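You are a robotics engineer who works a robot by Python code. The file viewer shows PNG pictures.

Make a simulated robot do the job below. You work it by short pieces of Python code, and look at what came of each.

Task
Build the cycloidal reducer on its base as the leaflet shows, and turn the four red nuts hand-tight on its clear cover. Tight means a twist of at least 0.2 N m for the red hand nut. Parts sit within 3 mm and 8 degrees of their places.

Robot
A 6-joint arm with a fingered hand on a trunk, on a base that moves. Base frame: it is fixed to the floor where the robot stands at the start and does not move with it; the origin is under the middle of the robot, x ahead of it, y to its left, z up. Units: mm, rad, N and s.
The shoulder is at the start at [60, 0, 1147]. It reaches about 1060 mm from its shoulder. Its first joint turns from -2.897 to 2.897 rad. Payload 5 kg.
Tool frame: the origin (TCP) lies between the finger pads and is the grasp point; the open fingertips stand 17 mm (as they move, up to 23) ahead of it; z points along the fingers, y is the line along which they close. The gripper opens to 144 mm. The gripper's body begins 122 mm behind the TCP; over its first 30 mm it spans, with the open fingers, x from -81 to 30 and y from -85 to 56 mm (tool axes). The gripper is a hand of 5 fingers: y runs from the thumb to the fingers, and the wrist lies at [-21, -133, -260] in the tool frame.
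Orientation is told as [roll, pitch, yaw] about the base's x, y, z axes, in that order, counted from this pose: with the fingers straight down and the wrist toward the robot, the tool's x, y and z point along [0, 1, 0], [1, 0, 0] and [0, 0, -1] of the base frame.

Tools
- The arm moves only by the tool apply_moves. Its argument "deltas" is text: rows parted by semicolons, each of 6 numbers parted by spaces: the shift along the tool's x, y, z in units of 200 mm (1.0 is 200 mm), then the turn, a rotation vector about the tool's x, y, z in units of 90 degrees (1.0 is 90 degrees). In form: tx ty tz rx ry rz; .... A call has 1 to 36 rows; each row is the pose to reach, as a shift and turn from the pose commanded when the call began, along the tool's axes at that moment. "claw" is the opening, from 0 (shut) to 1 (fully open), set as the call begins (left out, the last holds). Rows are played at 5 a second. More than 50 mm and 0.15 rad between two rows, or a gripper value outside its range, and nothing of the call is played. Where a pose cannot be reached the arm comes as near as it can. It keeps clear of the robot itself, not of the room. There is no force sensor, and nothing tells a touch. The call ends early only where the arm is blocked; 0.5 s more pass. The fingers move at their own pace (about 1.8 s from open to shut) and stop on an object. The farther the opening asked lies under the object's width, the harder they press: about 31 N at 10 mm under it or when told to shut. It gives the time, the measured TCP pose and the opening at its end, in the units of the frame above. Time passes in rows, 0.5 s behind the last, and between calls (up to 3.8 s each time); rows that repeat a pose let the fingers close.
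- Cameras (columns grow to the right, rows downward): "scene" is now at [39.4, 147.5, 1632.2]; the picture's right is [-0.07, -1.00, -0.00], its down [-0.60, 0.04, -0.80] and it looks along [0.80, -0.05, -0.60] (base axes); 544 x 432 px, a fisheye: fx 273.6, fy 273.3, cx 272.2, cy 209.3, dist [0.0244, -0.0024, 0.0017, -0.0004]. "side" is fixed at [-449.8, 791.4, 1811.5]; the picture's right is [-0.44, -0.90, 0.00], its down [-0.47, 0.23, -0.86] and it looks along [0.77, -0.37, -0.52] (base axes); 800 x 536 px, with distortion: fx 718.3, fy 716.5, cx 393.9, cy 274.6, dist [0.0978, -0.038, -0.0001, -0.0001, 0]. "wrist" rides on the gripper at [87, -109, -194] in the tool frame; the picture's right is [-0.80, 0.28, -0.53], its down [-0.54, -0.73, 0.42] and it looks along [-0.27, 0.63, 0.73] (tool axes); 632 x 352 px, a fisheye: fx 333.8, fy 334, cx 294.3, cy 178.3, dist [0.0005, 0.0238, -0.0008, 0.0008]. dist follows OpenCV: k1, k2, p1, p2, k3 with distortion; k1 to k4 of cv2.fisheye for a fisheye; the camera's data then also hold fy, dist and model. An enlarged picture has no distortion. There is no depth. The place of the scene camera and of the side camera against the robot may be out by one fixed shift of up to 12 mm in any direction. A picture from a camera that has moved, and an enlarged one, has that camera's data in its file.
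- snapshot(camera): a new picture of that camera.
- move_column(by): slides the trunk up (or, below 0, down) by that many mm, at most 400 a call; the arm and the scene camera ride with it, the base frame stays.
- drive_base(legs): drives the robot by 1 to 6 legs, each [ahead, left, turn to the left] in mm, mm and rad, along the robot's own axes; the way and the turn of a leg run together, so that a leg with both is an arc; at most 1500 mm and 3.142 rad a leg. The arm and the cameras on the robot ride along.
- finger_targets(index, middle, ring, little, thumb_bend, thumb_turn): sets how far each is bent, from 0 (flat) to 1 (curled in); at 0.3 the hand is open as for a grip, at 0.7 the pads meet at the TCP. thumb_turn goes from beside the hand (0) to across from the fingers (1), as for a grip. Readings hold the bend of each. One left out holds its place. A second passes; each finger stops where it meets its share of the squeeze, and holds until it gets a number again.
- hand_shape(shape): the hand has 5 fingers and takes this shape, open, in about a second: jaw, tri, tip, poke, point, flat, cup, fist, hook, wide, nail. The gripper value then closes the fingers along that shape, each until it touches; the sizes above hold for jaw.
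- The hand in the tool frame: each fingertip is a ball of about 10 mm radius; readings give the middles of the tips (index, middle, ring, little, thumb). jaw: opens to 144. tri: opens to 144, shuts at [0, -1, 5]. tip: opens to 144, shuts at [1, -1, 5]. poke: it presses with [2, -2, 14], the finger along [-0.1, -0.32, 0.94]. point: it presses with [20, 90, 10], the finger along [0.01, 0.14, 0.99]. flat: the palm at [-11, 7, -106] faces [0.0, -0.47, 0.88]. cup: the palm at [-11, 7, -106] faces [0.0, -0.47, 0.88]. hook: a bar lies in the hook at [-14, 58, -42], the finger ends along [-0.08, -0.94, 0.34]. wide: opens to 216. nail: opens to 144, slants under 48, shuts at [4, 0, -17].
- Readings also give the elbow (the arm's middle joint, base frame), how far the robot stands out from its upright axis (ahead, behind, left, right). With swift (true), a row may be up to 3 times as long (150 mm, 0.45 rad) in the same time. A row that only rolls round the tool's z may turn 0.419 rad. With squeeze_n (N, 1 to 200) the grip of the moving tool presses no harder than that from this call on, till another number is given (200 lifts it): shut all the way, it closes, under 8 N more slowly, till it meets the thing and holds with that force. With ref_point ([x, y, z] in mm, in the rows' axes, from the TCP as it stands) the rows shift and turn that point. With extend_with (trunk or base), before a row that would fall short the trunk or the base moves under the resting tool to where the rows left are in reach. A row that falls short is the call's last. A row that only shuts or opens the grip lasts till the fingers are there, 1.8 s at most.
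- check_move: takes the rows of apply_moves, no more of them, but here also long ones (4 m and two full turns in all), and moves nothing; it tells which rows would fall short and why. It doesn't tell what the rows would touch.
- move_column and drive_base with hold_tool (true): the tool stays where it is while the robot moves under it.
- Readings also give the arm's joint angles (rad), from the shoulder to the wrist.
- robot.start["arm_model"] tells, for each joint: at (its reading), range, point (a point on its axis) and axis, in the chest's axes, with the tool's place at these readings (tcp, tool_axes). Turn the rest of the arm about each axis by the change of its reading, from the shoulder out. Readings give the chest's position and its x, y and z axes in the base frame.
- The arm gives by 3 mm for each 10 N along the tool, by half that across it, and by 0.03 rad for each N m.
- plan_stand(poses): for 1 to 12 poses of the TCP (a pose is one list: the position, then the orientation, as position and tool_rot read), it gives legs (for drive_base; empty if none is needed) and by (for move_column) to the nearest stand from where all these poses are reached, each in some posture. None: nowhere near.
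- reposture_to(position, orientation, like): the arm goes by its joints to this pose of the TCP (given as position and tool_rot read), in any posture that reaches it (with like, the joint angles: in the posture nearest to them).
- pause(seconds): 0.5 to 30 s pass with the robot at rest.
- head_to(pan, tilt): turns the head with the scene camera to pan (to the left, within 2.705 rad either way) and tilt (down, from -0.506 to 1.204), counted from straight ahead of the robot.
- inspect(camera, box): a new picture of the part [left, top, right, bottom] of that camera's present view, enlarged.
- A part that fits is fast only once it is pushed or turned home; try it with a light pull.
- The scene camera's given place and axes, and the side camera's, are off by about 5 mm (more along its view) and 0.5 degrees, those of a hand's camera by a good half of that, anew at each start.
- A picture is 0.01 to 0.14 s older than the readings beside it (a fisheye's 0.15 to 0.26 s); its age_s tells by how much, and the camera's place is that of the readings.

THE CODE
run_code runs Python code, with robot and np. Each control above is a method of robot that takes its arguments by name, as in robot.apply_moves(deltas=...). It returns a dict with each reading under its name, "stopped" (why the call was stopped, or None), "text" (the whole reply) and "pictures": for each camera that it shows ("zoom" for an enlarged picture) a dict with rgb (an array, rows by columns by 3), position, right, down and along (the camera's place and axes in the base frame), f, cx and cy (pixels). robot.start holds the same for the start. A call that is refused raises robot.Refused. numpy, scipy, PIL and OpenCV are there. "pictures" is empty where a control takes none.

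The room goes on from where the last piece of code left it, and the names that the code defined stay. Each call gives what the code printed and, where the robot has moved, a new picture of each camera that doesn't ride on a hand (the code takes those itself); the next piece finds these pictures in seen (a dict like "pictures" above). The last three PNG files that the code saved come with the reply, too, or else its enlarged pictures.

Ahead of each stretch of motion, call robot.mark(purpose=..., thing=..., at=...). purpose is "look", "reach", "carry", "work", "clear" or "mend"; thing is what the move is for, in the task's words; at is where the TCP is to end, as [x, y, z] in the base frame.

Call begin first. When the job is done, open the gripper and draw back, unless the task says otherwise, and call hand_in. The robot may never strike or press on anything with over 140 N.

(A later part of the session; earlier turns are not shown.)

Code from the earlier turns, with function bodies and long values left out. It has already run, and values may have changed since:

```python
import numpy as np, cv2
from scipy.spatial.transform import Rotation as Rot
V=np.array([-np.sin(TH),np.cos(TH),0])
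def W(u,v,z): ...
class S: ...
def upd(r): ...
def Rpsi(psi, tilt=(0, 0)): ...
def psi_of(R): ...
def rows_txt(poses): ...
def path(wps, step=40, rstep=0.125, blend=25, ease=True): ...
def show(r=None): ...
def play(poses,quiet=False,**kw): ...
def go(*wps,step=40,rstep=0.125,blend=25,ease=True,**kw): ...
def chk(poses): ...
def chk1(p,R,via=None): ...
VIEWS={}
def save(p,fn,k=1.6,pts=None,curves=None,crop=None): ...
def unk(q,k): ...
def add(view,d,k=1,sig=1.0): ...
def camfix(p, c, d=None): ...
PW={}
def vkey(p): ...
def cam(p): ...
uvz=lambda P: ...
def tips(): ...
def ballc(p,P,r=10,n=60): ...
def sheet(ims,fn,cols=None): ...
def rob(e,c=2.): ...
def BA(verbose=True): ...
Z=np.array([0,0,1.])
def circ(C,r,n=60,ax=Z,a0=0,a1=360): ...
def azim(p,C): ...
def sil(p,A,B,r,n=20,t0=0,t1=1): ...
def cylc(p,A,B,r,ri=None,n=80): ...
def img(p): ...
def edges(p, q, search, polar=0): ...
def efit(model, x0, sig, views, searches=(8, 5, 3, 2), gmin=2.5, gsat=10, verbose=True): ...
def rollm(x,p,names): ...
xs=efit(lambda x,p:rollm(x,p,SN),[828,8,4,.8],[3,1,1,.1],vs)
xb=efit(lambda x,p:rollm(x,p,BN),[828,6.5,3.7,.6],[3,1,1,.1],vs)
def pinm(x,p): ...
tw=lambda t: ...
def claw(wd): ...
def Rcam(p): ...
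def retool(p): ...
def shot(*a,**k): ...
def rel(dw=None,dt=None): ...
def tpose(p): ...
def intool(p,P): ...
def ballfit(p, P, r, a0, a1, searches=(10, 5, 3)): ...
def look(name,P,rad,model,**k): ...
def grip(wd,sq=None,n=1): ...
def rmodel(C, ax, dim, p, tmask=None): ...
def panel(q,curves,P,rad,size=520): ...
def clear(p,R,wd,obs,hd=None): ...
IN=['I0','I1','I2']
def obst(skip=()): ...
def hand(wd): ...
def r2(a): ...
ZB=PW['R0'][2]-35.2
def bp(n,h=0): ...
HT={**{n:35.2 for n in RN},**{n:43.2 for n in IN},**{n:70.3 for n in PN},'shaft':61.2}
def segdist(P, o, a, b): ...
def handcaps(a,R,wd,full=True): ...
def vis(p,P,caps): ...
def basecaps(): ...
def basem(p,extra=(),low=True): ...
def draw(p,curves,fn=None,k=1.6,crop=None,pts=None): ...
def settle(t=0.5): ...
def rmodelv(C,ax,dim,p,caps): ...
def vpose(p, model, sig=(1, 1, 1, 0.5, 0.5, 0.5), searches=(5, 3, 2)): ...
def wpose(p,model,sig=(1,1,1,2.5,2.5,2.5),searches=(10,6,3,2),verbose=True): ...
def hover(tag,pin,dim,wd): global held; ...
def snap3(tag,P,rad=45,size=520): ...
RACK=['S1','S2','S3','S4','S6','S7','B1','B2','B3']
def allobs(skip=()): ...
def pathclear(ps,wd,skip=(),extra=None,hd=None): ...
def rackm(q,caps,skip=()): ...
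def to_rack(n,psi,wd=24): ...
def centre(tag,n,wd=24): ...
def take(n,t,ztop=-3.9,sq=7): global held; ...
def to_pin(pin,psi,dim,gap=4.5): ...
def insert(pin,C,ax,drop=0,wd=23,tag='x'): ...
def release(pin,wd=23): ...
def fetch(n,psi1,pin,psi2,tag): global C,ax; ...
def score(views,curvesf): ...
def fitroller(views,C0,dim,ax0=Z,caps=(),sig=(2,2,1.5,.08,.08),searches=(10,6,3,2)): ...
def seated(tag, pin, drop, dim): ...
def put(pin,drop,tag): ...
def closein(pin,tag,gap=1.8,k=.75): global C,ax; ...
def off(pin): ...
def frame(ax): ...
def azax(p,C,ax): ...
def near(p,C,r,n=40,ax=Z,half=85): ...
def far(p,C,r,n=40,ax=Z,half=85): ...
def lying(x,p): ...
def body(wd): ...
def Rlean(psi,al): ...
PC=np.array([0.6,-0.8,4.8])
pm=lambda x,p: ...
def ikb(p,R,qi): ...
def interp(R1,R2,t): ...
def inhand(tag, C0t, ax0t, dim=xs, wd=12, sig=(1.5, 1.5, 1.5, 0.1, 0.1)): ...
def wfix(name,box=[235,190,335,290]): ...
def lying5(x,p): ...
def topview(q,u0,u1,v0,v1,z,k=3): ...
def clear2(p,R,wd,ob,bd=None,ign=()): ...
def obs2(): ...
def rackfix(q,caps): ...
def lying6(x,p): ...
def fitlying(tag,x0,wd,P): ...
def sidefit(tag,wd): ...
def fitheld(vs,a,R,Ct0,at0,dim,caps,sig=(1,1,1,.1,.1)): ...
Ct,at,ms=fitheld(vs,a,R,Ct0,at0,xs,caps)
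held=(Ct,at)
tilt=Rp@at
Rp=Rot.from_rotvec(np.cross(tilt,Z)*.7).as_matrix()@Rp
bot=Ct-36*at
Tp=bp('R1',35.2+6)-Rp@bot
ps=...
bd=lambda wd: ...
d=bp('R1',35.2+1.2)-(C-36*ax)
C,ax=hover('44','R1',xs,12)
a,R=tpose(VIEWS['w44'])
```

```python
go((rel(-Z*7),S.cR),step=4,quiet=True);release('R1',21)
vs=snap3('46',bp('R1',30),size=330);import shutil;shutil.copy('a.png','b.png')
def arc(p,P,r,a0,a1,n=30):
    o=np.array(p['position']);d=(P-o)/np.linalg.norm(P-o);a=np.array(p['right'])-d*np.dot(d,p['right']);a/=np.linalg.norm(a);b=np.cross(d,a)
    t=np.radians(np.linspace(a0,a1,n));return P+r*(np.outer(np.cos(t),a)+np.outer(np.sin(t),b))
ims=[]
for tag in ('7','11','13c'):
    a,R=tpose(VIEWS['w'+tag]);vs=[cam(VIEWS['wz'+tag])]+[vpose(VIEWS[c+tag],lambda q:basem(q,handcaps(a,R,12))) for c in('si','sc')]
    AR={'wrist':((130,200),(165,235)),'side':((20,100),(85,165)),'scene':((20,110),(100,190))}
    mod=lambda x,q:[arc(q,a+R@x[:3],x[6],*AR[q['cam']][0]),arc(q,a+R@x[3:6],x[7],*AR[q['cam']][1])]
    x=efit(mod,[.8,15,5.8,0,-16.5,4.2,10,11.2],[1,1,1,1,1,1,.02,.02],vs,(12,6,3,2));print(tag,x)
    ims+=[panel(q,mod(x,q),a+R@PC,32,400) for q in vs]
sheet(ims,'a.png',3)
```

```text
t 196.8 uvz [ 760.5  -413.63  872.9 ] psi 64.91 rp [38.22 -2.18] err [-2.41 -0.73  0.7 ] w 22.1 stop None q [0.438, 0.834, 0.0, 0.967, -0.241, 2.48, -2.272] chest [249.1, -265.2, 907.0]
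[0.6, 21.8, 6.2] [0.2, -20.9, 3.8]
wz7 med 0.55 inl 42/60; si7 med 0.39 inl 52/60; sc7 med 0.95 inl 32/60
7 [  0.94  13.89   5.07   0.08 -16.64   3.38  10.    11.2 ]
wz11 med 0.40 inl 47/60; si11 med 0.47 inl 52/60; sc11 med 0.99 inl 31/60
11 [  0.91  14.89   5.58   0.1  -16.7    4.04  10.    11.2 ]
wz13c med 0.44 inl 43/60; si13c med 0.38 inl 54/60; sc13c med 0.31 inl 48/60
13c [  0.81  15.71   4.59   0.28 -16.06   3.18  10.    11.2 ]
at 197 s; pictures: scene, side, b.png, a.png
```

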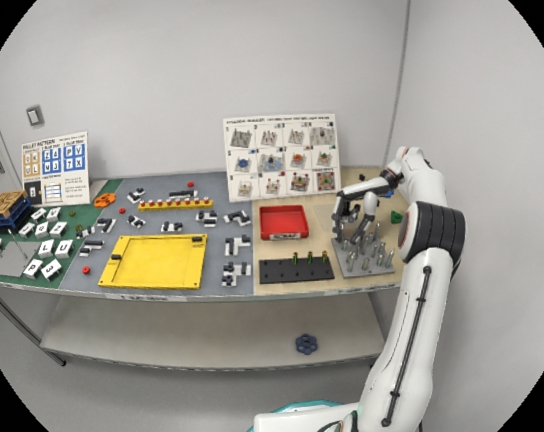

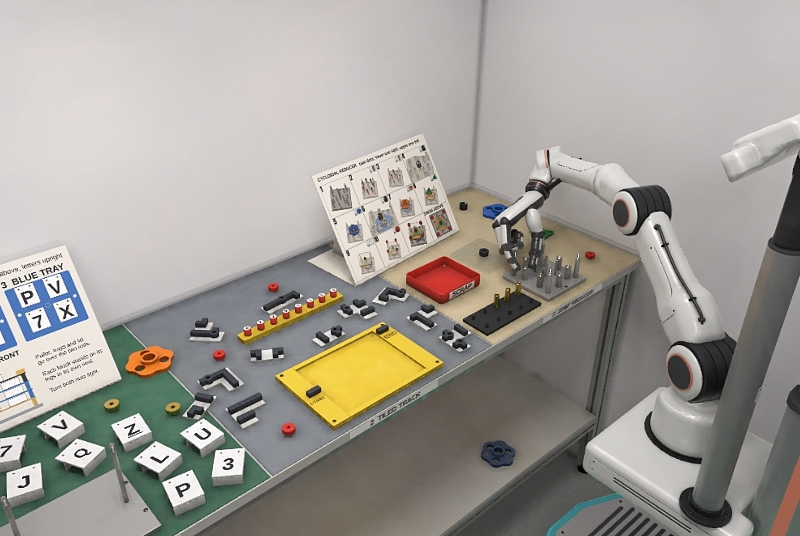

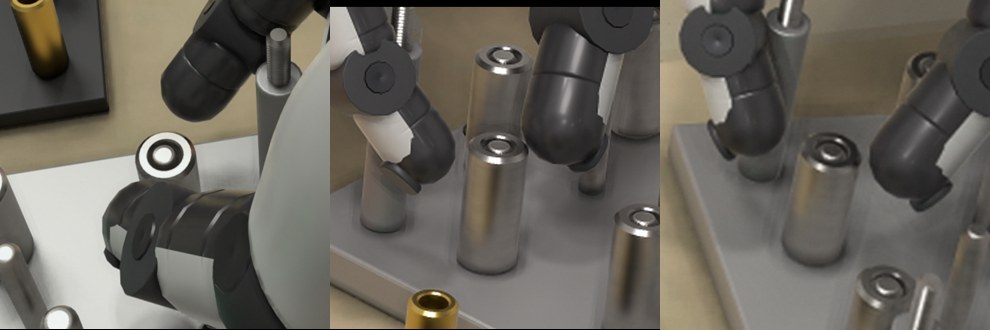

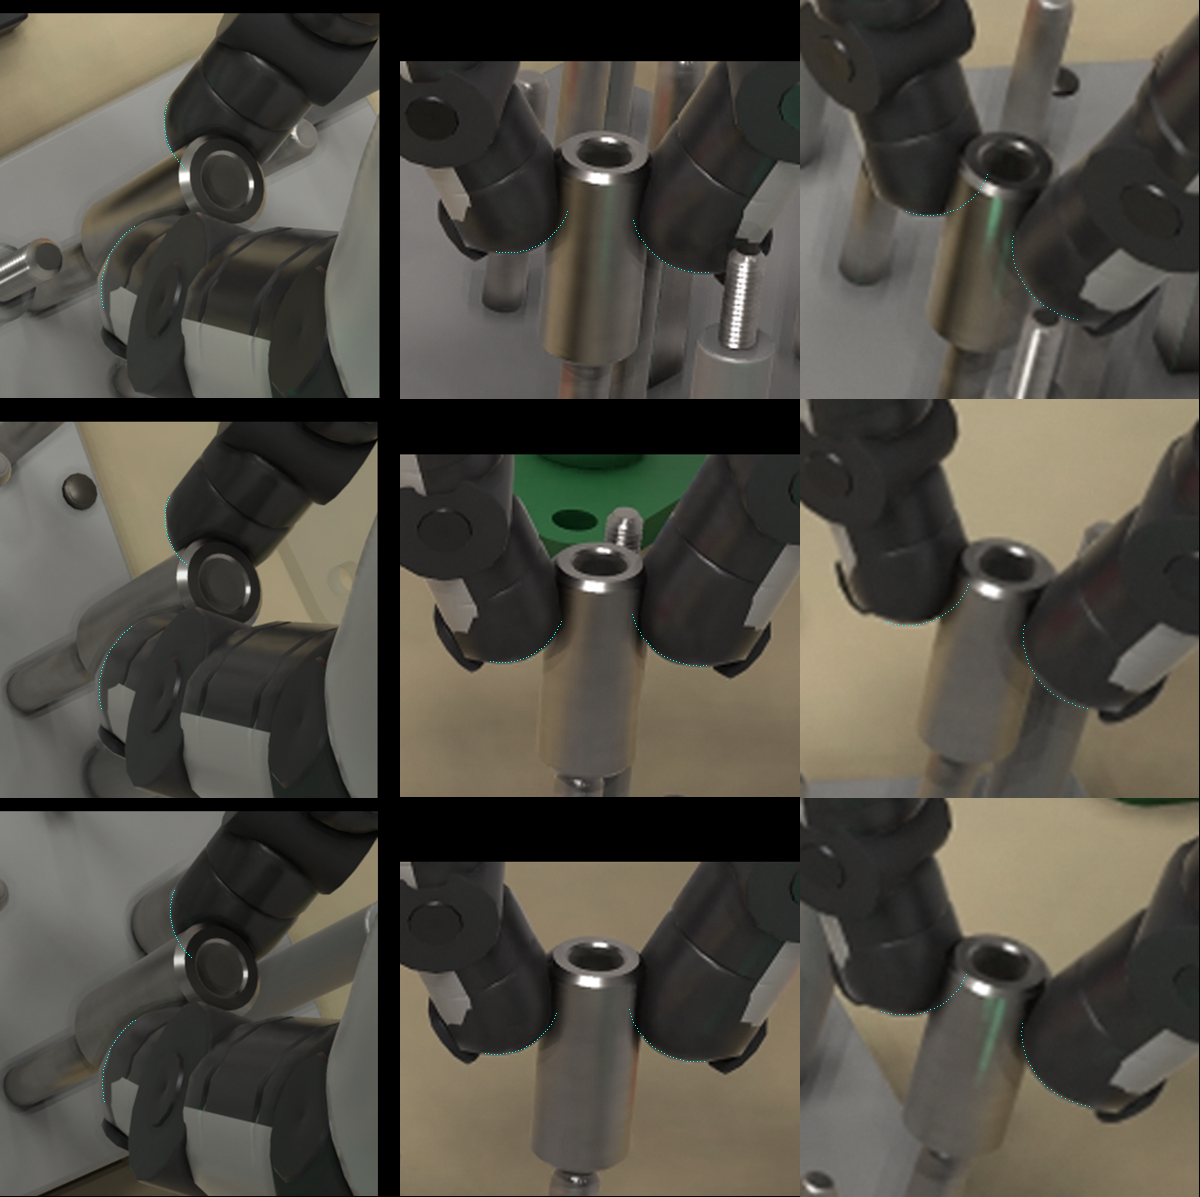

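```python
PIN=np.array([0.3,-0.5,0]);ZT=-5.2
for n in IN:
    row=[]
    for ps_ in range(-70,71,10):
        ob=allobs([n,n+'b']);ob.update({k+'b':(bp(k),6.5,869) for k in IN if k!=n})
        for dr in range(0,34):
            if clear(np.r_[bp(n)[:2],ZB+37+dr+ZT],Rpsi(ps_),18,ob)[0]>=2.5: break
        row.append((ps_,dr))
    print(n,row)
def to_rack2(n,psi,first=None):
    R=Rpsi(psi);tg=np.r_[PW[n][:2],864.56+ZT]-R@PIN
    robot.mark(purpose='reach',thing='brass bush',at=tg.tolist())
    ps=path([(np.r_[S.cp[:2],first or 930],S.cR),(np.r_[tg[:2],922],R),(tg,R)],step=22,blend=12)
    c=min(clear2(p_,R_,21,{k:v for k,v in obs2().items() if k!=n}) for p_,R_ in ps[2:]);print('clear',c);assert c[0]>1.5
    play(ps,quiet=True);settle();show()
def centre2(tag,n,wd=21,sig=(1,1,.05,.005,.005),se=(6,3,2)):
    hc=handcaps(S.p,S.R,wd)
    p=look('w'+tag,PW[n]+S.R@np.array([12,5,8]),75,lambda q:rackfix(q,hc)+basem(q,hc));q=cam(shot('wz'+tag,'wrist',PW[n]-Z*10,32))
    C,ax=fitroller([q],PW[n],xb,Z,[(x,y,r-2) for x,y,r in hc],sig=sig,searches=se);t=intool(p,C);print('moved',uvz(C)-uvz(PW[n]),'in tool',t,'at pinch',intool(p,C-9.5*ax))
    draw(q,rmodel(C,ax,xb,q),'a.png',.8);return t
to_rack2('B3',-10,first=935);t=centre2('47','B3')
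```

```text
I0 [(-70, 17), (-60, 17), (-50, 14), (-40, 15), (-30, 33), (-20, 33), (-10, 33), (0, 33), (10, 33), (20, 33), (30, 33), (40, 23), (50, 22), (60, 20), (70, 16)]
I1 [(-70, 33), (-60, 33), (-50, 33), (-40, 33), (-30, 33), (-20, 18), (-10, 0), (0, 7), (10, 12), (20, 13), (30, 12), (40, 8), (50, 0), (60, 15), (70, 20)]
I2 [(-70, 21), (-60, 21), (-50, 20), (-40, 18), (-30, 11), (-20, 17), (-10, 20), (0, 22), (10, 22), (20, 22), (30, 33), (40, 33), (50, 33), (60, 33), (70, 33)]
clear (np.float64(13.8), 'pS5', 3)
t 202.1 uvz [ 718.73 -345.55  859.2 ] psi -10.15 rp [0.11 0.06] err [-1.56 -2.04 -0.16] w 21.2 stop None q [0.061, -0.199, 0.0, 2.215, -0.297, 0.567, 0.086] chest [249.3, -265.4, 906.0]
w47 med 0.49 inl 230/574
true [ 720.71 -344.79  859.51] true-cmd [-0.06 -0.81  0.15 -0.4  -0.22 -1.61] read-cmd [-2.04 -1.56 -0.16] camread-cmd [ 0.83 -0.53  0.84]
wz47 med 0.79 inl 88/174
moved [0.17 0.   0.  ] in tool [ 1.13 -0.42 -5.05] at pinch [ 1.08 -0.43  4.45]
at 202 s; pictures: scene, side, a.png
```

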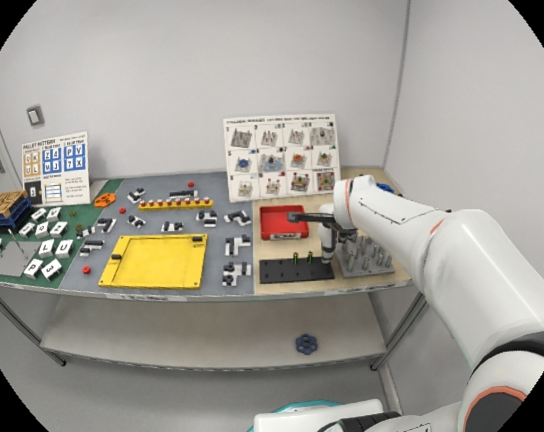

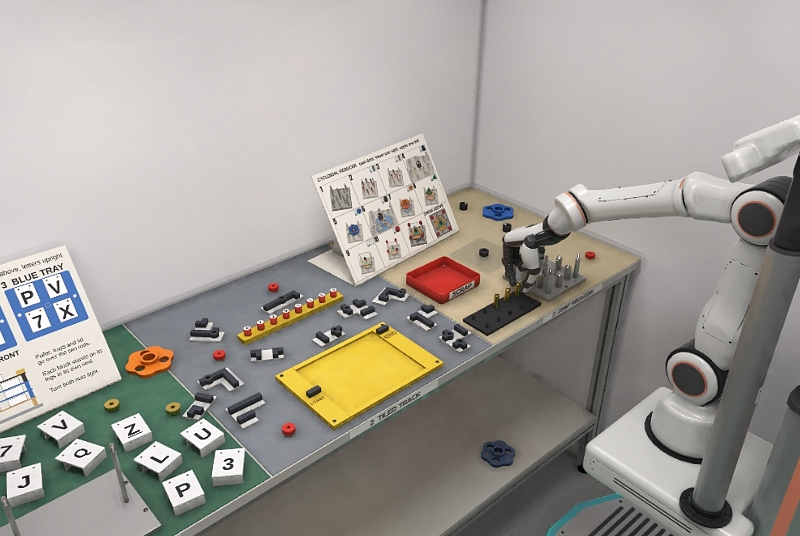

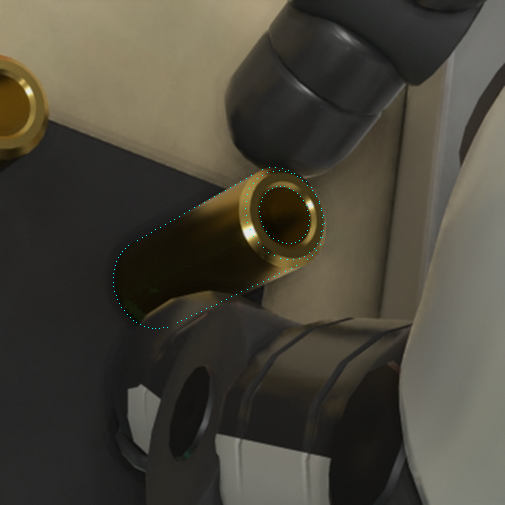

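```python
def close2(tag,n,t,sq=4):
    global held
    d=(t-PIN)*[.85,.7,0];play([(rel(dt=d),S.cR)]*2,claw=0,squeeze_n=sq,quiet=True);settle(.8);show();print(S.r['fingertips'][0],S.r['fingertips'][4])
    t=centre2(tag,n,9,sig=(1,1,.05,.05,.05),se=(14,6,3,2));held=(t,np.array([0,0.015,-1.]));return t
t=close2('48','B3',t)
```

```text
t 204.4 uvz [ 720.16 -344.48  860.3 ] psi -10.15 rp [0.11 0.06] err [-0.45 -1.35  0.94] w 5.1 stop None q [0.059, -0.201, 0.0, 2.215, -0.3, 0.569, 0.087] chest [249.3, -265.4, 906.0]
[2.1, 12.2, 6.1] [-0.3, -16.9, 4.9]
w48 med 0.57 inl 194/586
true [ 720.51 -343.99  860.41] true-cmd [-0.44 -0.7   1.05  0.28 -1.86 -2.45] read-cmd [-0.79 -1.19  0.94] camread-cmd [-0.47 -0.36  1.65]
wz48 med 0.77 inl 72/174
moved [-0.9   0.89 -0.  ] in tool [ 1.07 -1.28 -4.16] at pinch [ 0.66 -1.    5.33]
at 204 s; pictures: scene, side, a.png
```

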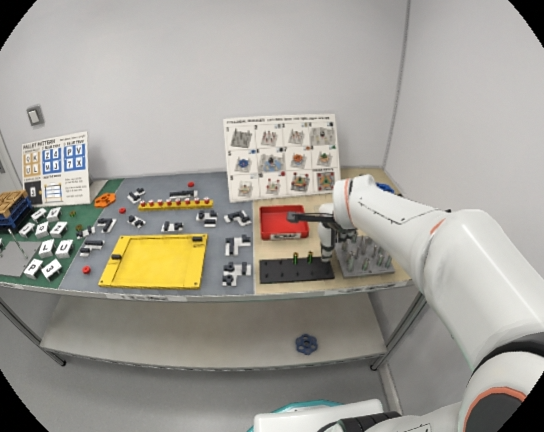

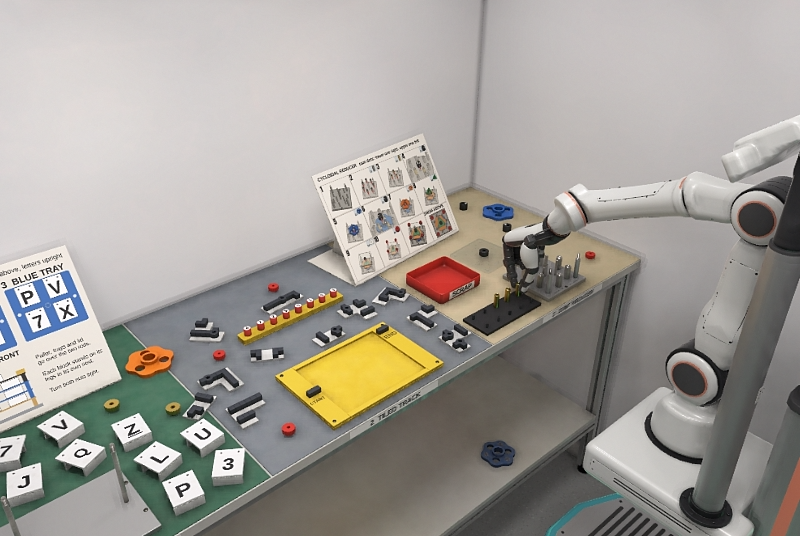

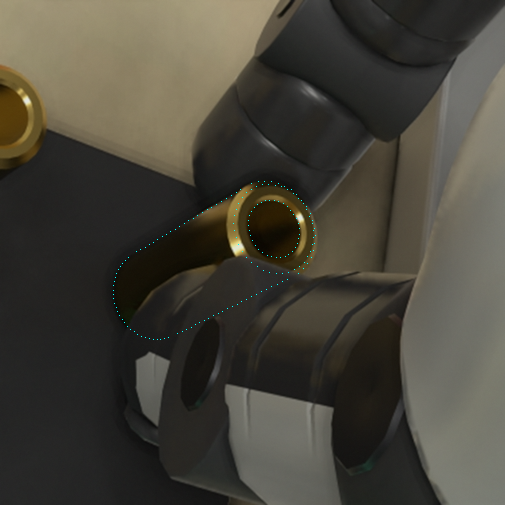

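```python
def to_pin2(pin,psi,gap=4):
    R=Rpsi(psi);bot=held[0]-36*held[1];tg=bp(pin,HT[pin]+gap)-R@bot
    robot.mark(purpose='carry',thing='brass bush',at=(bp(pin,8)-R@bot).tolist())
    ps=path([(rel(Z*14),S.cR)],step=8,ease=False);c0,R0_=S.cp,S.cR;S.cp=ps[-1][0]
    ps+=path([(np.r_[S.cp[:2],942],S.cR),(np.r_[tg[:2],942],R),(tg,R)],step=22,blend=13);S.cp=c0
    c=pathclear(ps,9,skip=[pin],extra=[(held[0],bot-[0,0,5],6.5)]);print('clear',c);assert c[0]>1
    play(ps,quiet=True);settle();show()
RACK.remove('B3');to_pin2('I1',-10)
C,ax=hover('49','I1',xb,9)
```

```text
clear (np.float64(11.9), 'shaft', 0, array([ 718., -437.,  912.]))
t 207.8 uvz [ 717.19 -438.3   911.7 ] psi -10.15 rp [0.11 0.06] err [-0.85 -1.76 -0.28] w 5.6 stop None q [0.314, -0.204, 0.0, 2.087, -0.051, 0.724, -0.405] chest [249.3, -265.6, 906.0]
w49 med 0.36 inl 170/260
true [ 717.35 -436.56  912.25] true-cmd [-1.13  0.27  0.28  0.38  0.01 -2.26] read-cmd [-1.29 -1.47 -0.28] camread-cmd [ 0.15 -0.26  1.01]
shifts [array([-0.39, -0.2 ]), array([-0.35, -0.36])]
wz49 med 0.73 inl 84/174; si49 med 0.82 inl 88/174; sc49 med 0.52 inl 51/174
tool top [ 1.96 -1.61 -5.06] bottom [ 0.47 -1.5  30.91] tilt deg [0.24 2.34] bottom-pin [-0.91 -0.37  5.22]
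at 208 s; pictures: scene, side, a.png
```

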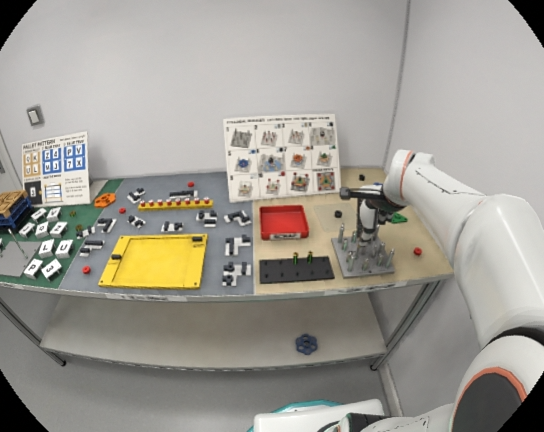

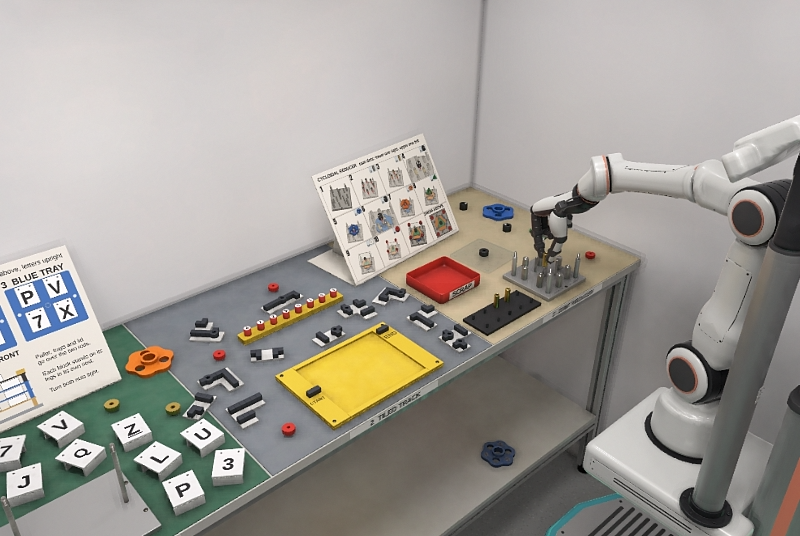

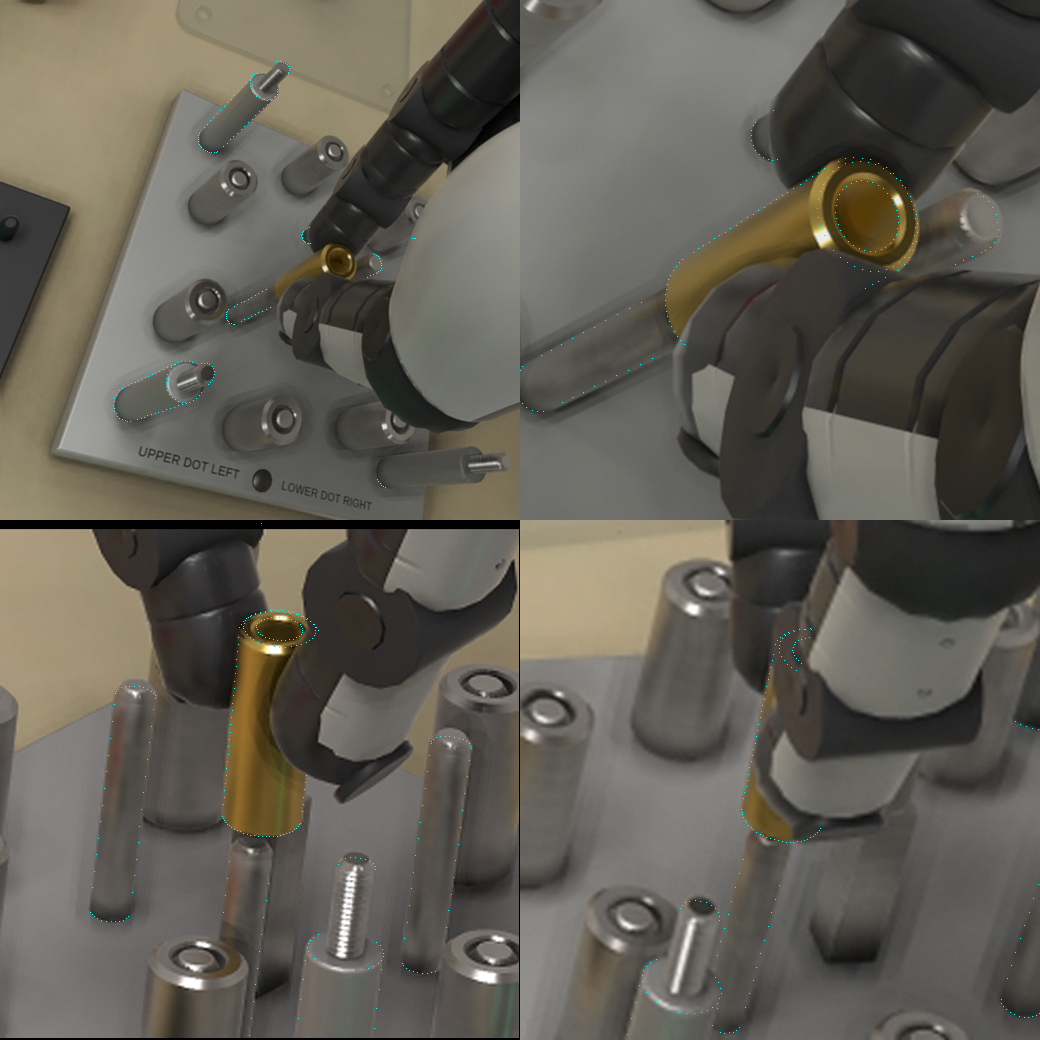

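```python
def put2(pin,tag,drop=None):
    a,R=tpose(VIEWS['w'+tag])
    for dr in range(2,26):
        c=clear(a+bp(pin,37+dr)-C,S.cR,18,allobs([pin,pin+'b']))
        if c[0]>=2.5: break
    print('release height',dr,c);w0=S.r['width'];insert(pin,C,ax,dr,18)
    assert abs(S.r['width']-w0)<3 and abs((S.p-S.cp)[2])<3,'check'
    release(pin,18)
    vs=[cam(shot(c[:2]+tag+'r',c,bp(pin,25),40*(1.5 if c=='side' else 1))) for c in ('wrist','side')]
    sheet([panel(q,[circ(bp(pin,36),5.7)],bp(pin,25),38,330) for q in vs],'b.png')
closein('I1','50',k=.85);assert np.linalg.norm(off('I1')[:2])<1.1
put2('I1','50')
to_rack2('B2',-30);t=centre2('51','B2')
```

```text
w50 med 0.36 inl 152/230
true [ 717.63 -436.32  908.77] true-cmd [-1.62  0.19  0.21 -0.25 -0.38 -2.67] read-cmd [-2.79  0.48 -0.56] camread-cmd [-1.59  0.17  0.36]
shifts [array([-0.39, -0.2 ]), array([-0.38, -0.35])]
wz50 med 0.87 inl 89/174; si50 med 0.57 inl 97/174; sc50 med 0.49 inl 54/174
tool top [ 2.07 -1.59 -5.13] bottom [ 0.45 -1.53 30.83] tilt deg [0.35 2.58] bottom-pin [-0.66 -0.17  1.81]
release height 2 (np.float64(3.8), 'R3', 3)
clear (np.float64(4.3), 'sq', 0)
t 211.0 uvz [ 718.1  -437.62  867.5 ] psi -10.15 rp [0.11 0.17] err [-1.63 -0.08  0.91] w 5.8 stop None q [0.316, -0.161, 0.0, 2.159, 0.016, 0.592, -0.407] chest [249.2, -265.5, 906.0]
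t 212.5 uvz [ 718.93 -439.51  867.  ] psi -10.15 rp [0.11 0.06] err [-0.33 -1.68  0.41] w 17.7 stop None q [0.318, -0.159, 0.0, 2.159, 0.019, 0.59, -0.408] chest [249.4, -265.6, 906.0]
[1.1, 19.9, 6.1] [0.4, -21.1, 3.5]
clear (np.float64(13.2), 'shaft', 0)
t 216.3 uvz [ 719.57 -304.83  860.7 ] psi -29.74 rp [0.11 0.06] err [-0.77 -0.74  1.34] w 17.7 stop None q [-0.171, -0.164, 0.0, 2.18, -0.848, 0.819, 0.887] chest [249.3, -265.3, 906.0]
w51 med 0.62 inl 178/388
true [ 720.32 -305.06  860.42] true-cmd [-0.19 -0.74  1.06  2.41 -2.32  1.79] read-cmd [-0.94 -0.51  1.34] camread-cmd [ 0.09 -0.    1.4 ]
wz51 med 0.87 inl 88/174
moved [ 0.14 -0.01  0.  ] in tool [ 1.11 -0.57 -4.18] at pinch [ 1.05 -0.59  5.32]
at 216 s; pictures: scene, side, b.png, a.png
```

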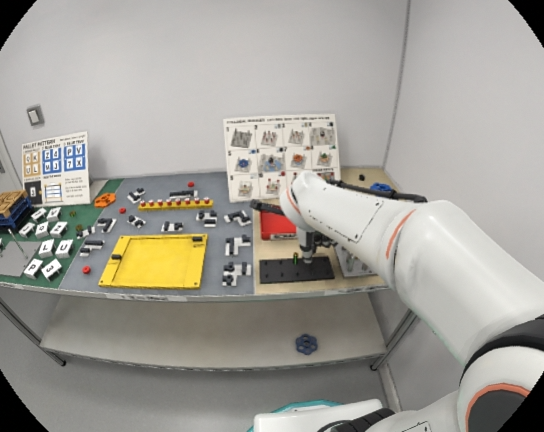

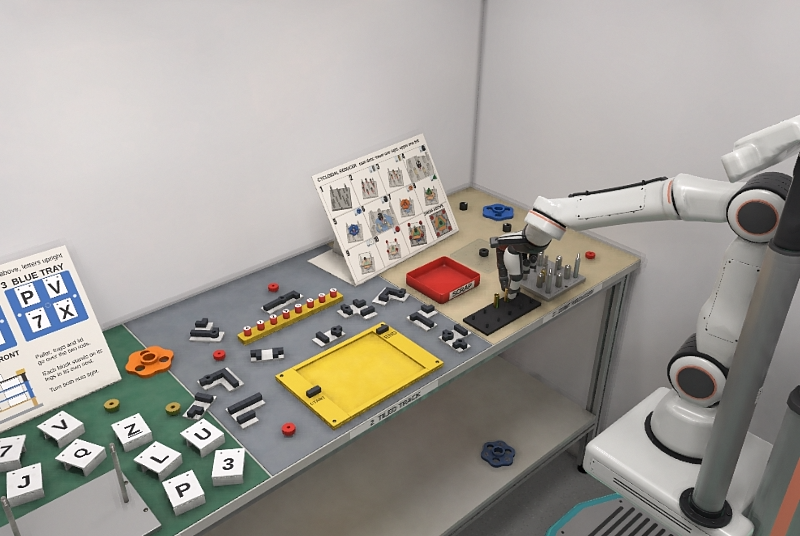

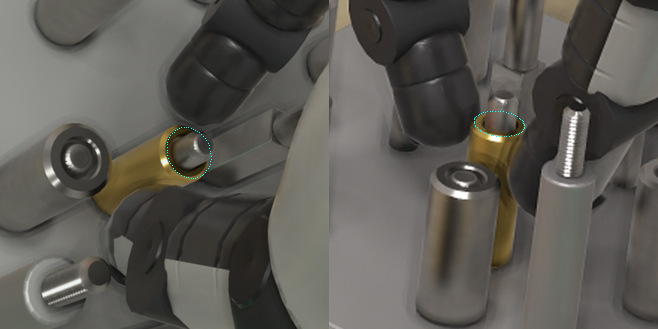

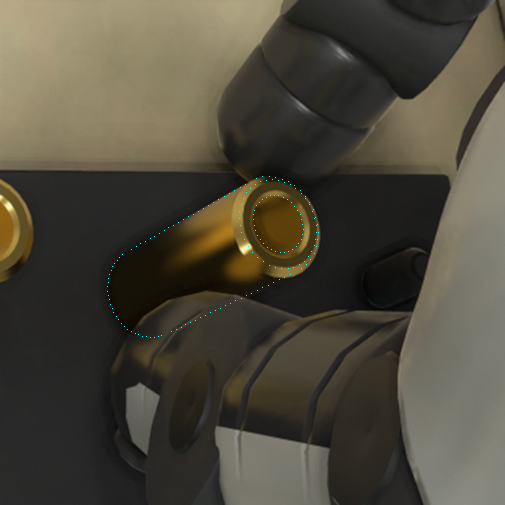

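```python
t=close2('52','B2',t);assert abs(t[0]-.7)<1.3 and S.r['width']>2
RACK.remove('B2');to_pin2('I2',-30)
C,ax=hover('53','I2',xb,9)
```

```text
t 218.2 uvz [ 718.92 -303.41  859.4 ] psi -29.74 rp [0.11 0.06] err [-1.9  -0.21  0.04] w 8.4 stop None q [-0.173, -0.164, 0.0, 2.18, -0.85, 0.82, 0.89] chest [249.3, -265.3, 906.0]
[1.6, 12.8, 5.5] [-0.3, -15.5, 3.8]
w52 med 0.83 inl 145/388
true [ 720.13 -304.02  861.05] true-cmd [-0.67 -0.31  1.69  1.1  -2.76  1.63] read-cmd [-1.88  0.29  0.04] camread-cmd [0.86 0.66 2.16]
wz52 med 0.94 inl 75/174
moved [-0.35  0.99 -0.  ] in tool [ 0.91 -0.81 -3.55] at pinch [ 0.65 -0.63  5.95]
clear (np.float64(15.5), 'B1', 3, array([ 721., -304.,  866.]))
t 222.7 uvz [ 716.64 -489.36  914.7 ] psi -29.74 rp [0.23 0.06] err [-0.99 -0.76  2.11] w 0.0 stop None q [0.325, -0.175, 0.0, 2.056, -0.389, 0.735, 0.133] chest [249.4, -265.7, 906.0]
w53 med 0.48 inl 313/418
true [ 718.28 -488.7   913.78] true-cmd [ 0.48  0.18  1.2   3.12 -2.95  1.8 ] read-cmd [-1.16 -0.48  2.11] camread-cmd [0.28 0.72 0.56]
shifts [array([-0.15, -0.29]), array([-0.32, -0.28])]
wz53 med 0.84 inl 28/174; si53 med 1.01 inl 27/174; sc53 med 1.00 inl 7/174
tool top [ 1.27 -3.99 -3.55] bottom [-1.9  -3.51 32.3 ] tilt deg [1.64 4.62] bottom-pin [-2.68 -1.1   5.33]
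at 227 s; pictures: scene, side, a.png
```

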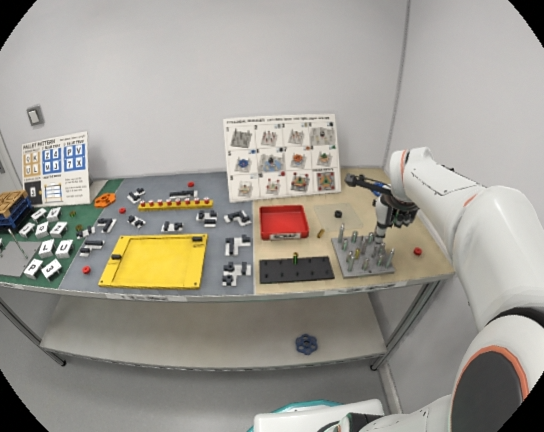

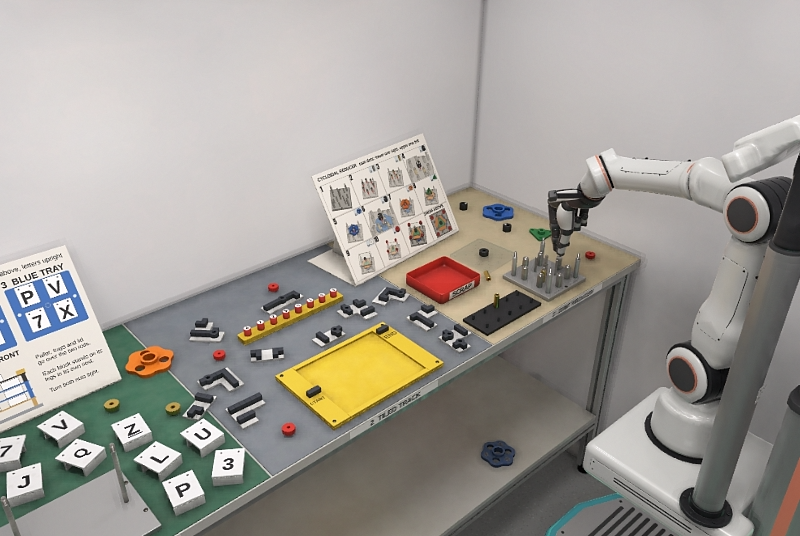

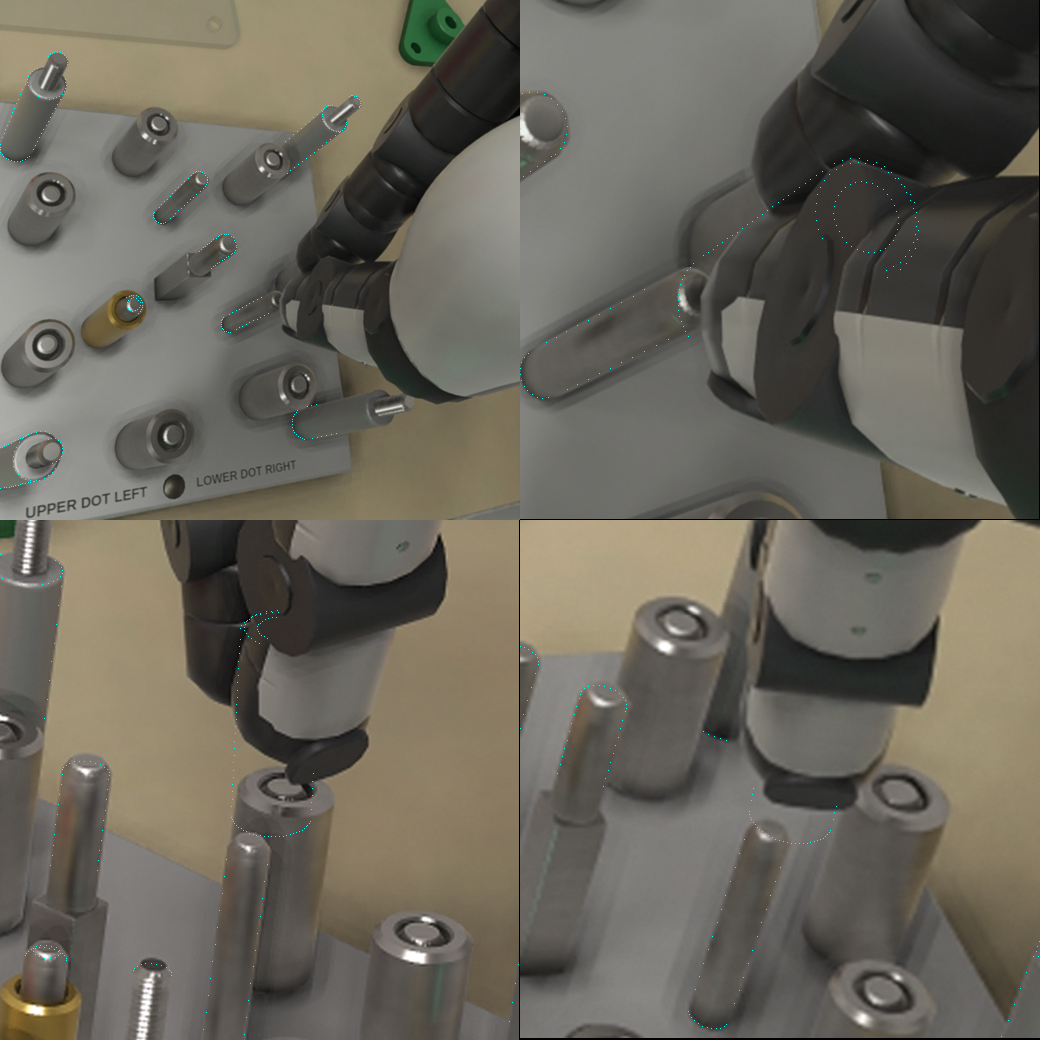

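```python
robot.mark(purpose='reach',thing='brass bush',at=np.r_[PW['B1'][:2],860].tolist())
go((W(720,-400,945),Rpsi(-15)),(W(720,-290,930),Rpsi(10)),step=24,claw=claw(30),squeeze_n=200,quiet=True)
r=upd(robot.hand_shape(shape='tri'));print(r['fingertips'],r['bend'])
g=W(830,-365,827)
vs=[cam(shot(c[:2]+'54',c,g,60*(1.5 if c=='side' else 1))) for c in ('wrist','side','scene')]
sheet([panel(q,[],g,58,520) for q in vs],'a.png')
```

```text
[[11.3, 79.4, 4.9], [-13.1, 76.8, 5.1], [-35.7, -10.0, -77.8], [-50.7, -11.8, -88.4], [0.6, -82.3, 2.8]] [0.31, 0.33, 0.95, 0.96, 0.31, 0.97]
at 231 s; pictures: scene, side, a.png
```

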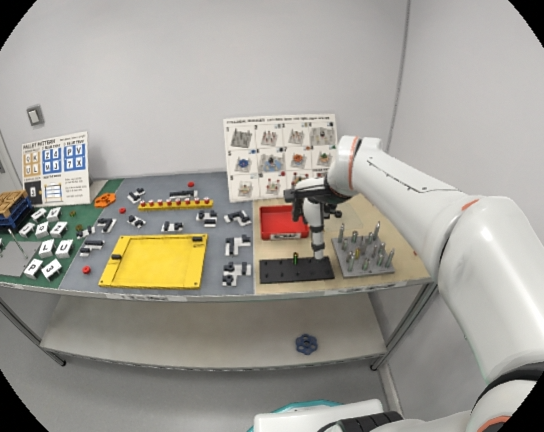

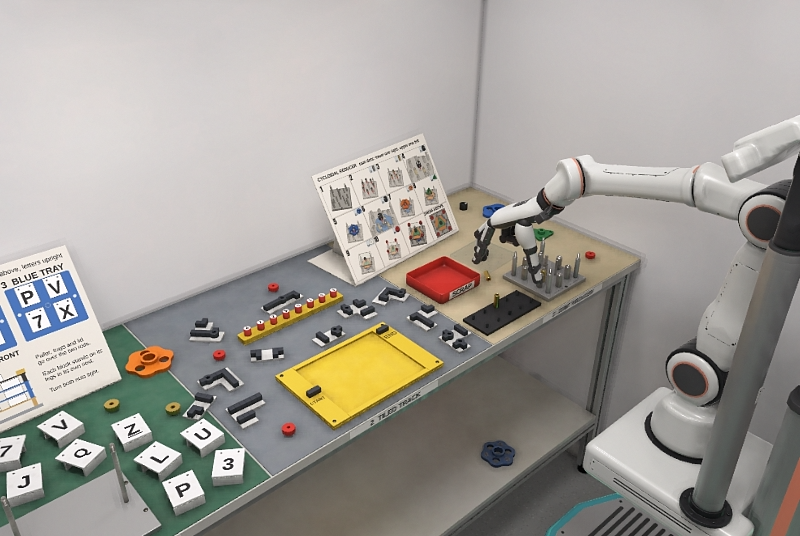

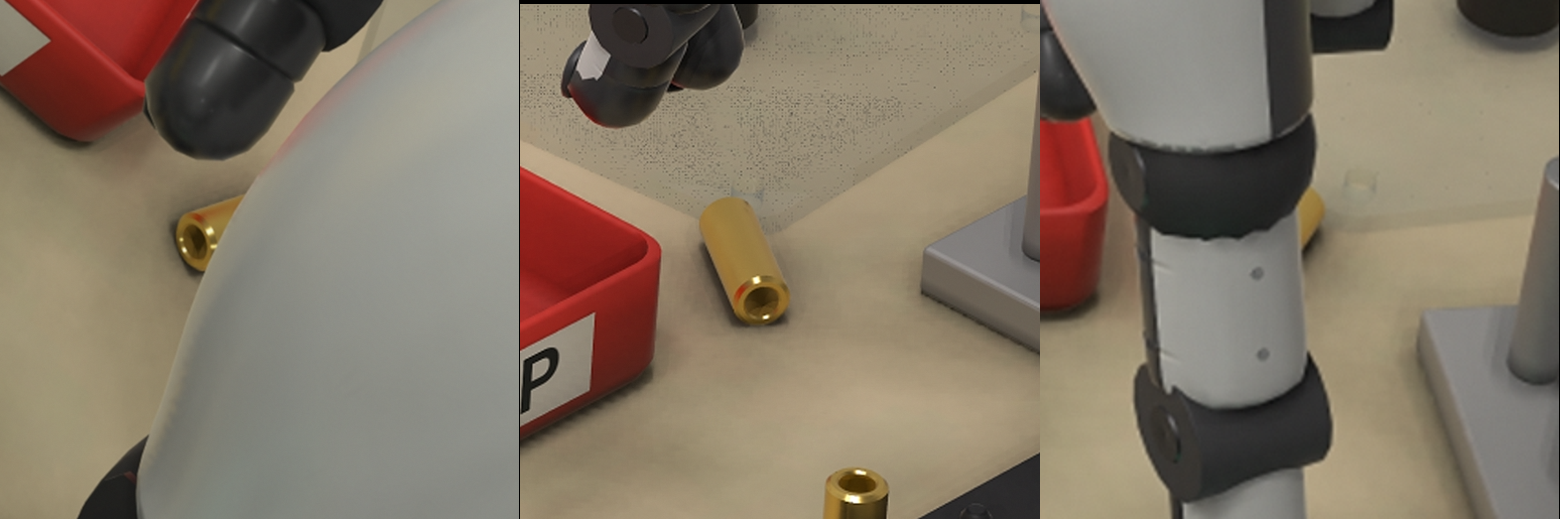

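```python
hand_tip=hand
def hand_tri(wd):
    h=wd/2;k=(wd-25)/2
    iD=(11,h+23.8-.15*k,-12.3);iP=(10,45.4+.35*k,-47);mD=(-14,h+25-.15*k,-13);mP=(-15,49+.35*k,-49);tI=(2,-h-26.5+.3*k,-23.7);tM=(5,-51-.25*k,-69)
    return [((11,h+10,5.5),iD,10.3),(iD,iP,10.8),(iP,(10,48,-98),12),((0.3,-h-11.5,4),tI,11.3),(tI,tM,12),
      ((-13,h+10,5.5),mD,10.3),(mD,mP,10.8),((-38,44,-48),(-36,1,-53),11),((-58,36,-58),(-54,-2,-63),11),(mP,(-15,50,-95),12),((-38,44,-48),(-38,48,-95),12),((-58,36,-58),(-62,42,-105),12)]
hand=hand_tri;TRI=np.array([-0.6,2.3,0])
for n in ('I0','I2'):
    row=[]
    for ps_ in range(-90,91,10):
        ob=allobs([n,n+'b']);ob.update({k+'b':(bp(k),6.5,869) for k in IN if k!=n});R_=Rpsi(ps_)
        for dr in range(0,40):
            if clear(np.r_[bp(n)[:2],ZB+37+dr-4.5]-R_@TRI,R_,14,ob)[0]>=2.5: break
        row.append((ps_,dr))
    print(n,row)
```

```text
I0 [(-90, 15), (-80, 12), (-70, 8), (-60, 10), (-50, 18), (-40, 21), (-30, 38), (-20, 39), (-10, 39), (0, 39), (10, 39), (20, 39), (30, 39), (40, 21), (50, 22), (60, 22), (70, 22), (80, 22), (90, 22)]
I2 [(-90, 39), (-80, 18), (-70, 15), (-60, 12), (-50, 17), (-40, 19), (-30, 20), (-20, 21), (-10, 20), (0, 39), (10, 39), (20, 39), (30, 39), (40, 39), (50, 39), (60, 34), (70, 39), (80, 39), (90, 39)]
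at 231 s; pictures: none, as the robot has not moved
```

```python
PIN=TRI.copy();n='B1';R=Rpsi(-55);tg=np.r_[PW[n][:2],864.56-5.2]-R@PIN
ps=path([(np.r_[tg[:2],905],R),(tg,R)],step=14,rstep=.12,blend=8);print(len(ps),[clear2(p_,R_,18,{k:v for k,v in obs2().items() if k!=n})[:2] for p_,R_ in ps][-6:])
play(ps,claw=claw(18),quiet=True);settle();show();print(S.r['fingertips'])
t=centre2('55','B1',18)
```

```text
15 [(np.float64(55.2), 'pS7'), (np.float64(47.1), 'pS7'), (np.float64(34.9), 'pS7'), (np.float64(23.4), 'pS7'), (np.float64(16.8), 'pS7'), (np.float64(14.6), 'pS7')]
t 234.6 uvz [ 717.78 -261.95  860.  ] psi -55.01 rp [-0.23  0.  ] err [-1.32 -0.76  0.64] w 16.6 stop None q [-0.375, -0.007, 0.0, 2.019, -1.08, 1.281, 1.314] chest [249.4, -265.1, 906.0]
[[11.3, 18.8, 6.0], [-11.7, 18.7, 6.1], [-35.2, -10.7, -77.9], [-52.1, -11.4, -86.8], [1.5, -20.0, 4.1]]
w55 med 0.81 inl 127/262
true [ 718.44 -262.39  860.34] true-cmd [-0.81 -0.82  0.98 -5.63  1.45 -0.34] read-cmd [-1.47 -0.39  0.64] camread-cmd [ 0.34 -0.93  1.57]
wz55 med 0.78 inl 83/174
moved [ 0.01 -0.2   0.  ] in tool [ 0.41  2.27 -4.19] at pinch [0.47 2.23 5.31]
at 235 s; pictures: scene, side, a.png
```

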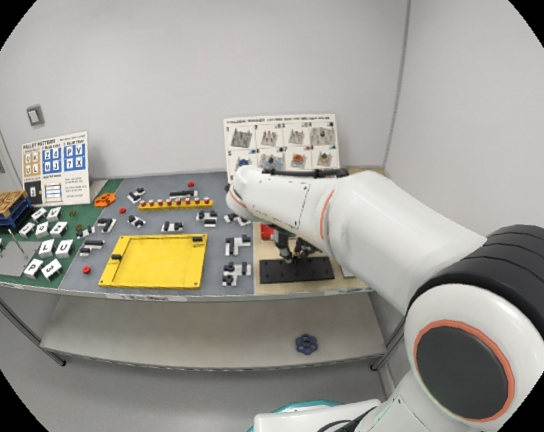

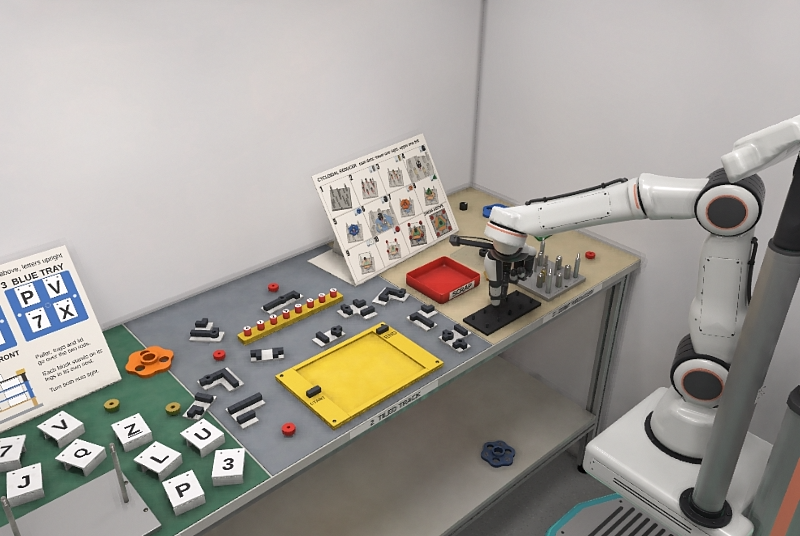

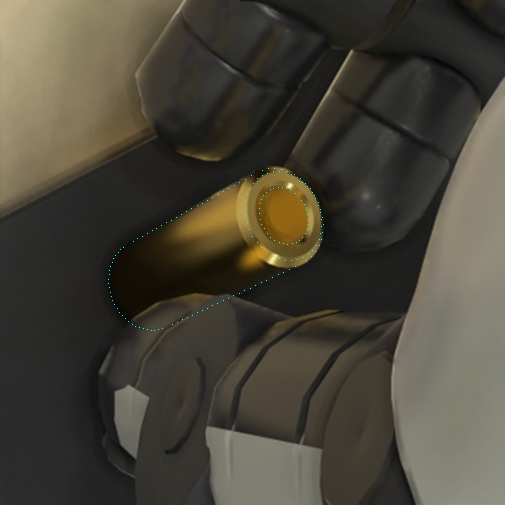

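```python
PIN=np.array([-0.1,2.3,0]);play([(rel(dt=[.4,0,1.2]),S.cR)]*2,claw=0,squeeze_n=5,quiet=True);settle(.8);show();print(S.r['fingertips'])
t=centre2('56','B1',4,sig=(1,1,.05,.05,.05),se=(14,6,3,2))
```

```text
t 236.2 uvz [ 717.62 -261.39  858.7 ] psi -55.01 rp [-0.23  0.  ] err [-1.87 -0.57  0.54] w 0.1 stop None q [-0.375, -0.005, 0.0, 2.021, -1.082, 1.279, 1.318] chest [249.4, -265.1, 906.0]
[[12.9, 8.1, 5.9], [-13.1, 11.1, 5.7], [-34.7, -10.8, -87.0], [-51.1, -9.8, -95.6], [0.3, -11.6, 4.3]]
w56 med 0.76 inl 104/262
true [ 718.76 -261.23  859.85] true-cmd [-0.81  0.11  1.69 -7.25  1.94  0.16] read-cmd [-1.96 -0.05  0.54] camread-cmd [-1.39  1.79  1.27]
wz56 med 0.73 inl 60/174
moved [-0.03 -0.35 -0.  ] in tool [-0.66  3.14 -4.67] at pinch [-0.58  3.12  4.83]
at 236 s; pictures: scene, side, a.png
```

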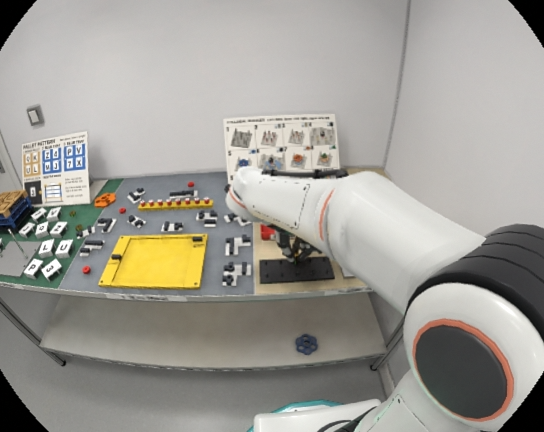

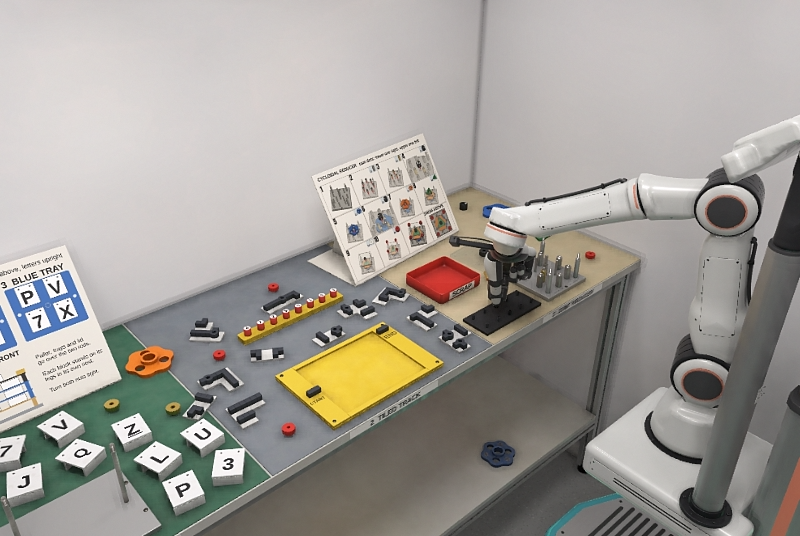

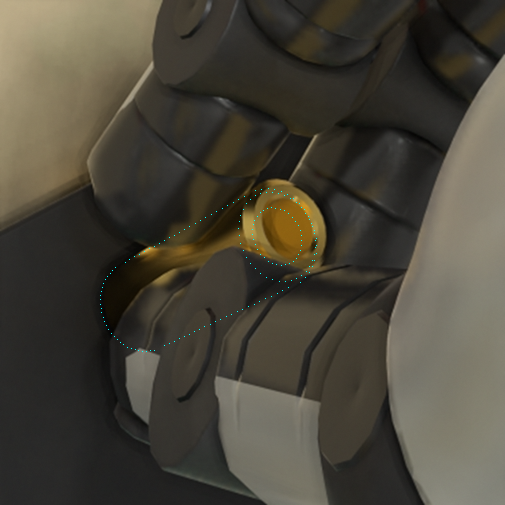

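```python
play([(S.cp,S.cR),(rel(Z*2),S.cR),(rel(Z*8),S.cR),(rel(Z*14),S.cR),(rel(Z*17),S.cR)],claw=claw(4),squeeze_n=8,quiet=True);settle();show();print(S.r['fingertips'])
p1=wfix('k10');settle(.8);p2=wfix('k11');print(S.r['fingertips'])
sheet([save(k,None,.8) for k in (p1,p2)],'a.png')
```

```text
t 238.6 uvz [ 718.36 -262.11  874.8 ] psi -54.89 rp [-0.23  0.  ] err [-0.97 -1.07 -0.36] w 2.7 stop None q [-0.377, -0.017, 0.0, 1.995, -1.08, 1.316, 1.278] chest [249.4, -265.1, 906.0]
[[11.5, 12.8, 5.7], [-12.5, 11.3, 5.4], [-35.1, -10.1, -79.3], [-51.2, -11.5, -88.2], [0.2, -13.0, 5.1]]
[[11.5, 12.8, 5.7], [-12.5, 11.3, 5.4], [-35.1, -10.1, -79.3], [-51.2, -11.5, -88.2], [0.2, -13.0, 5.1]]
at 239 s; pictures: scene, side, a.png
```

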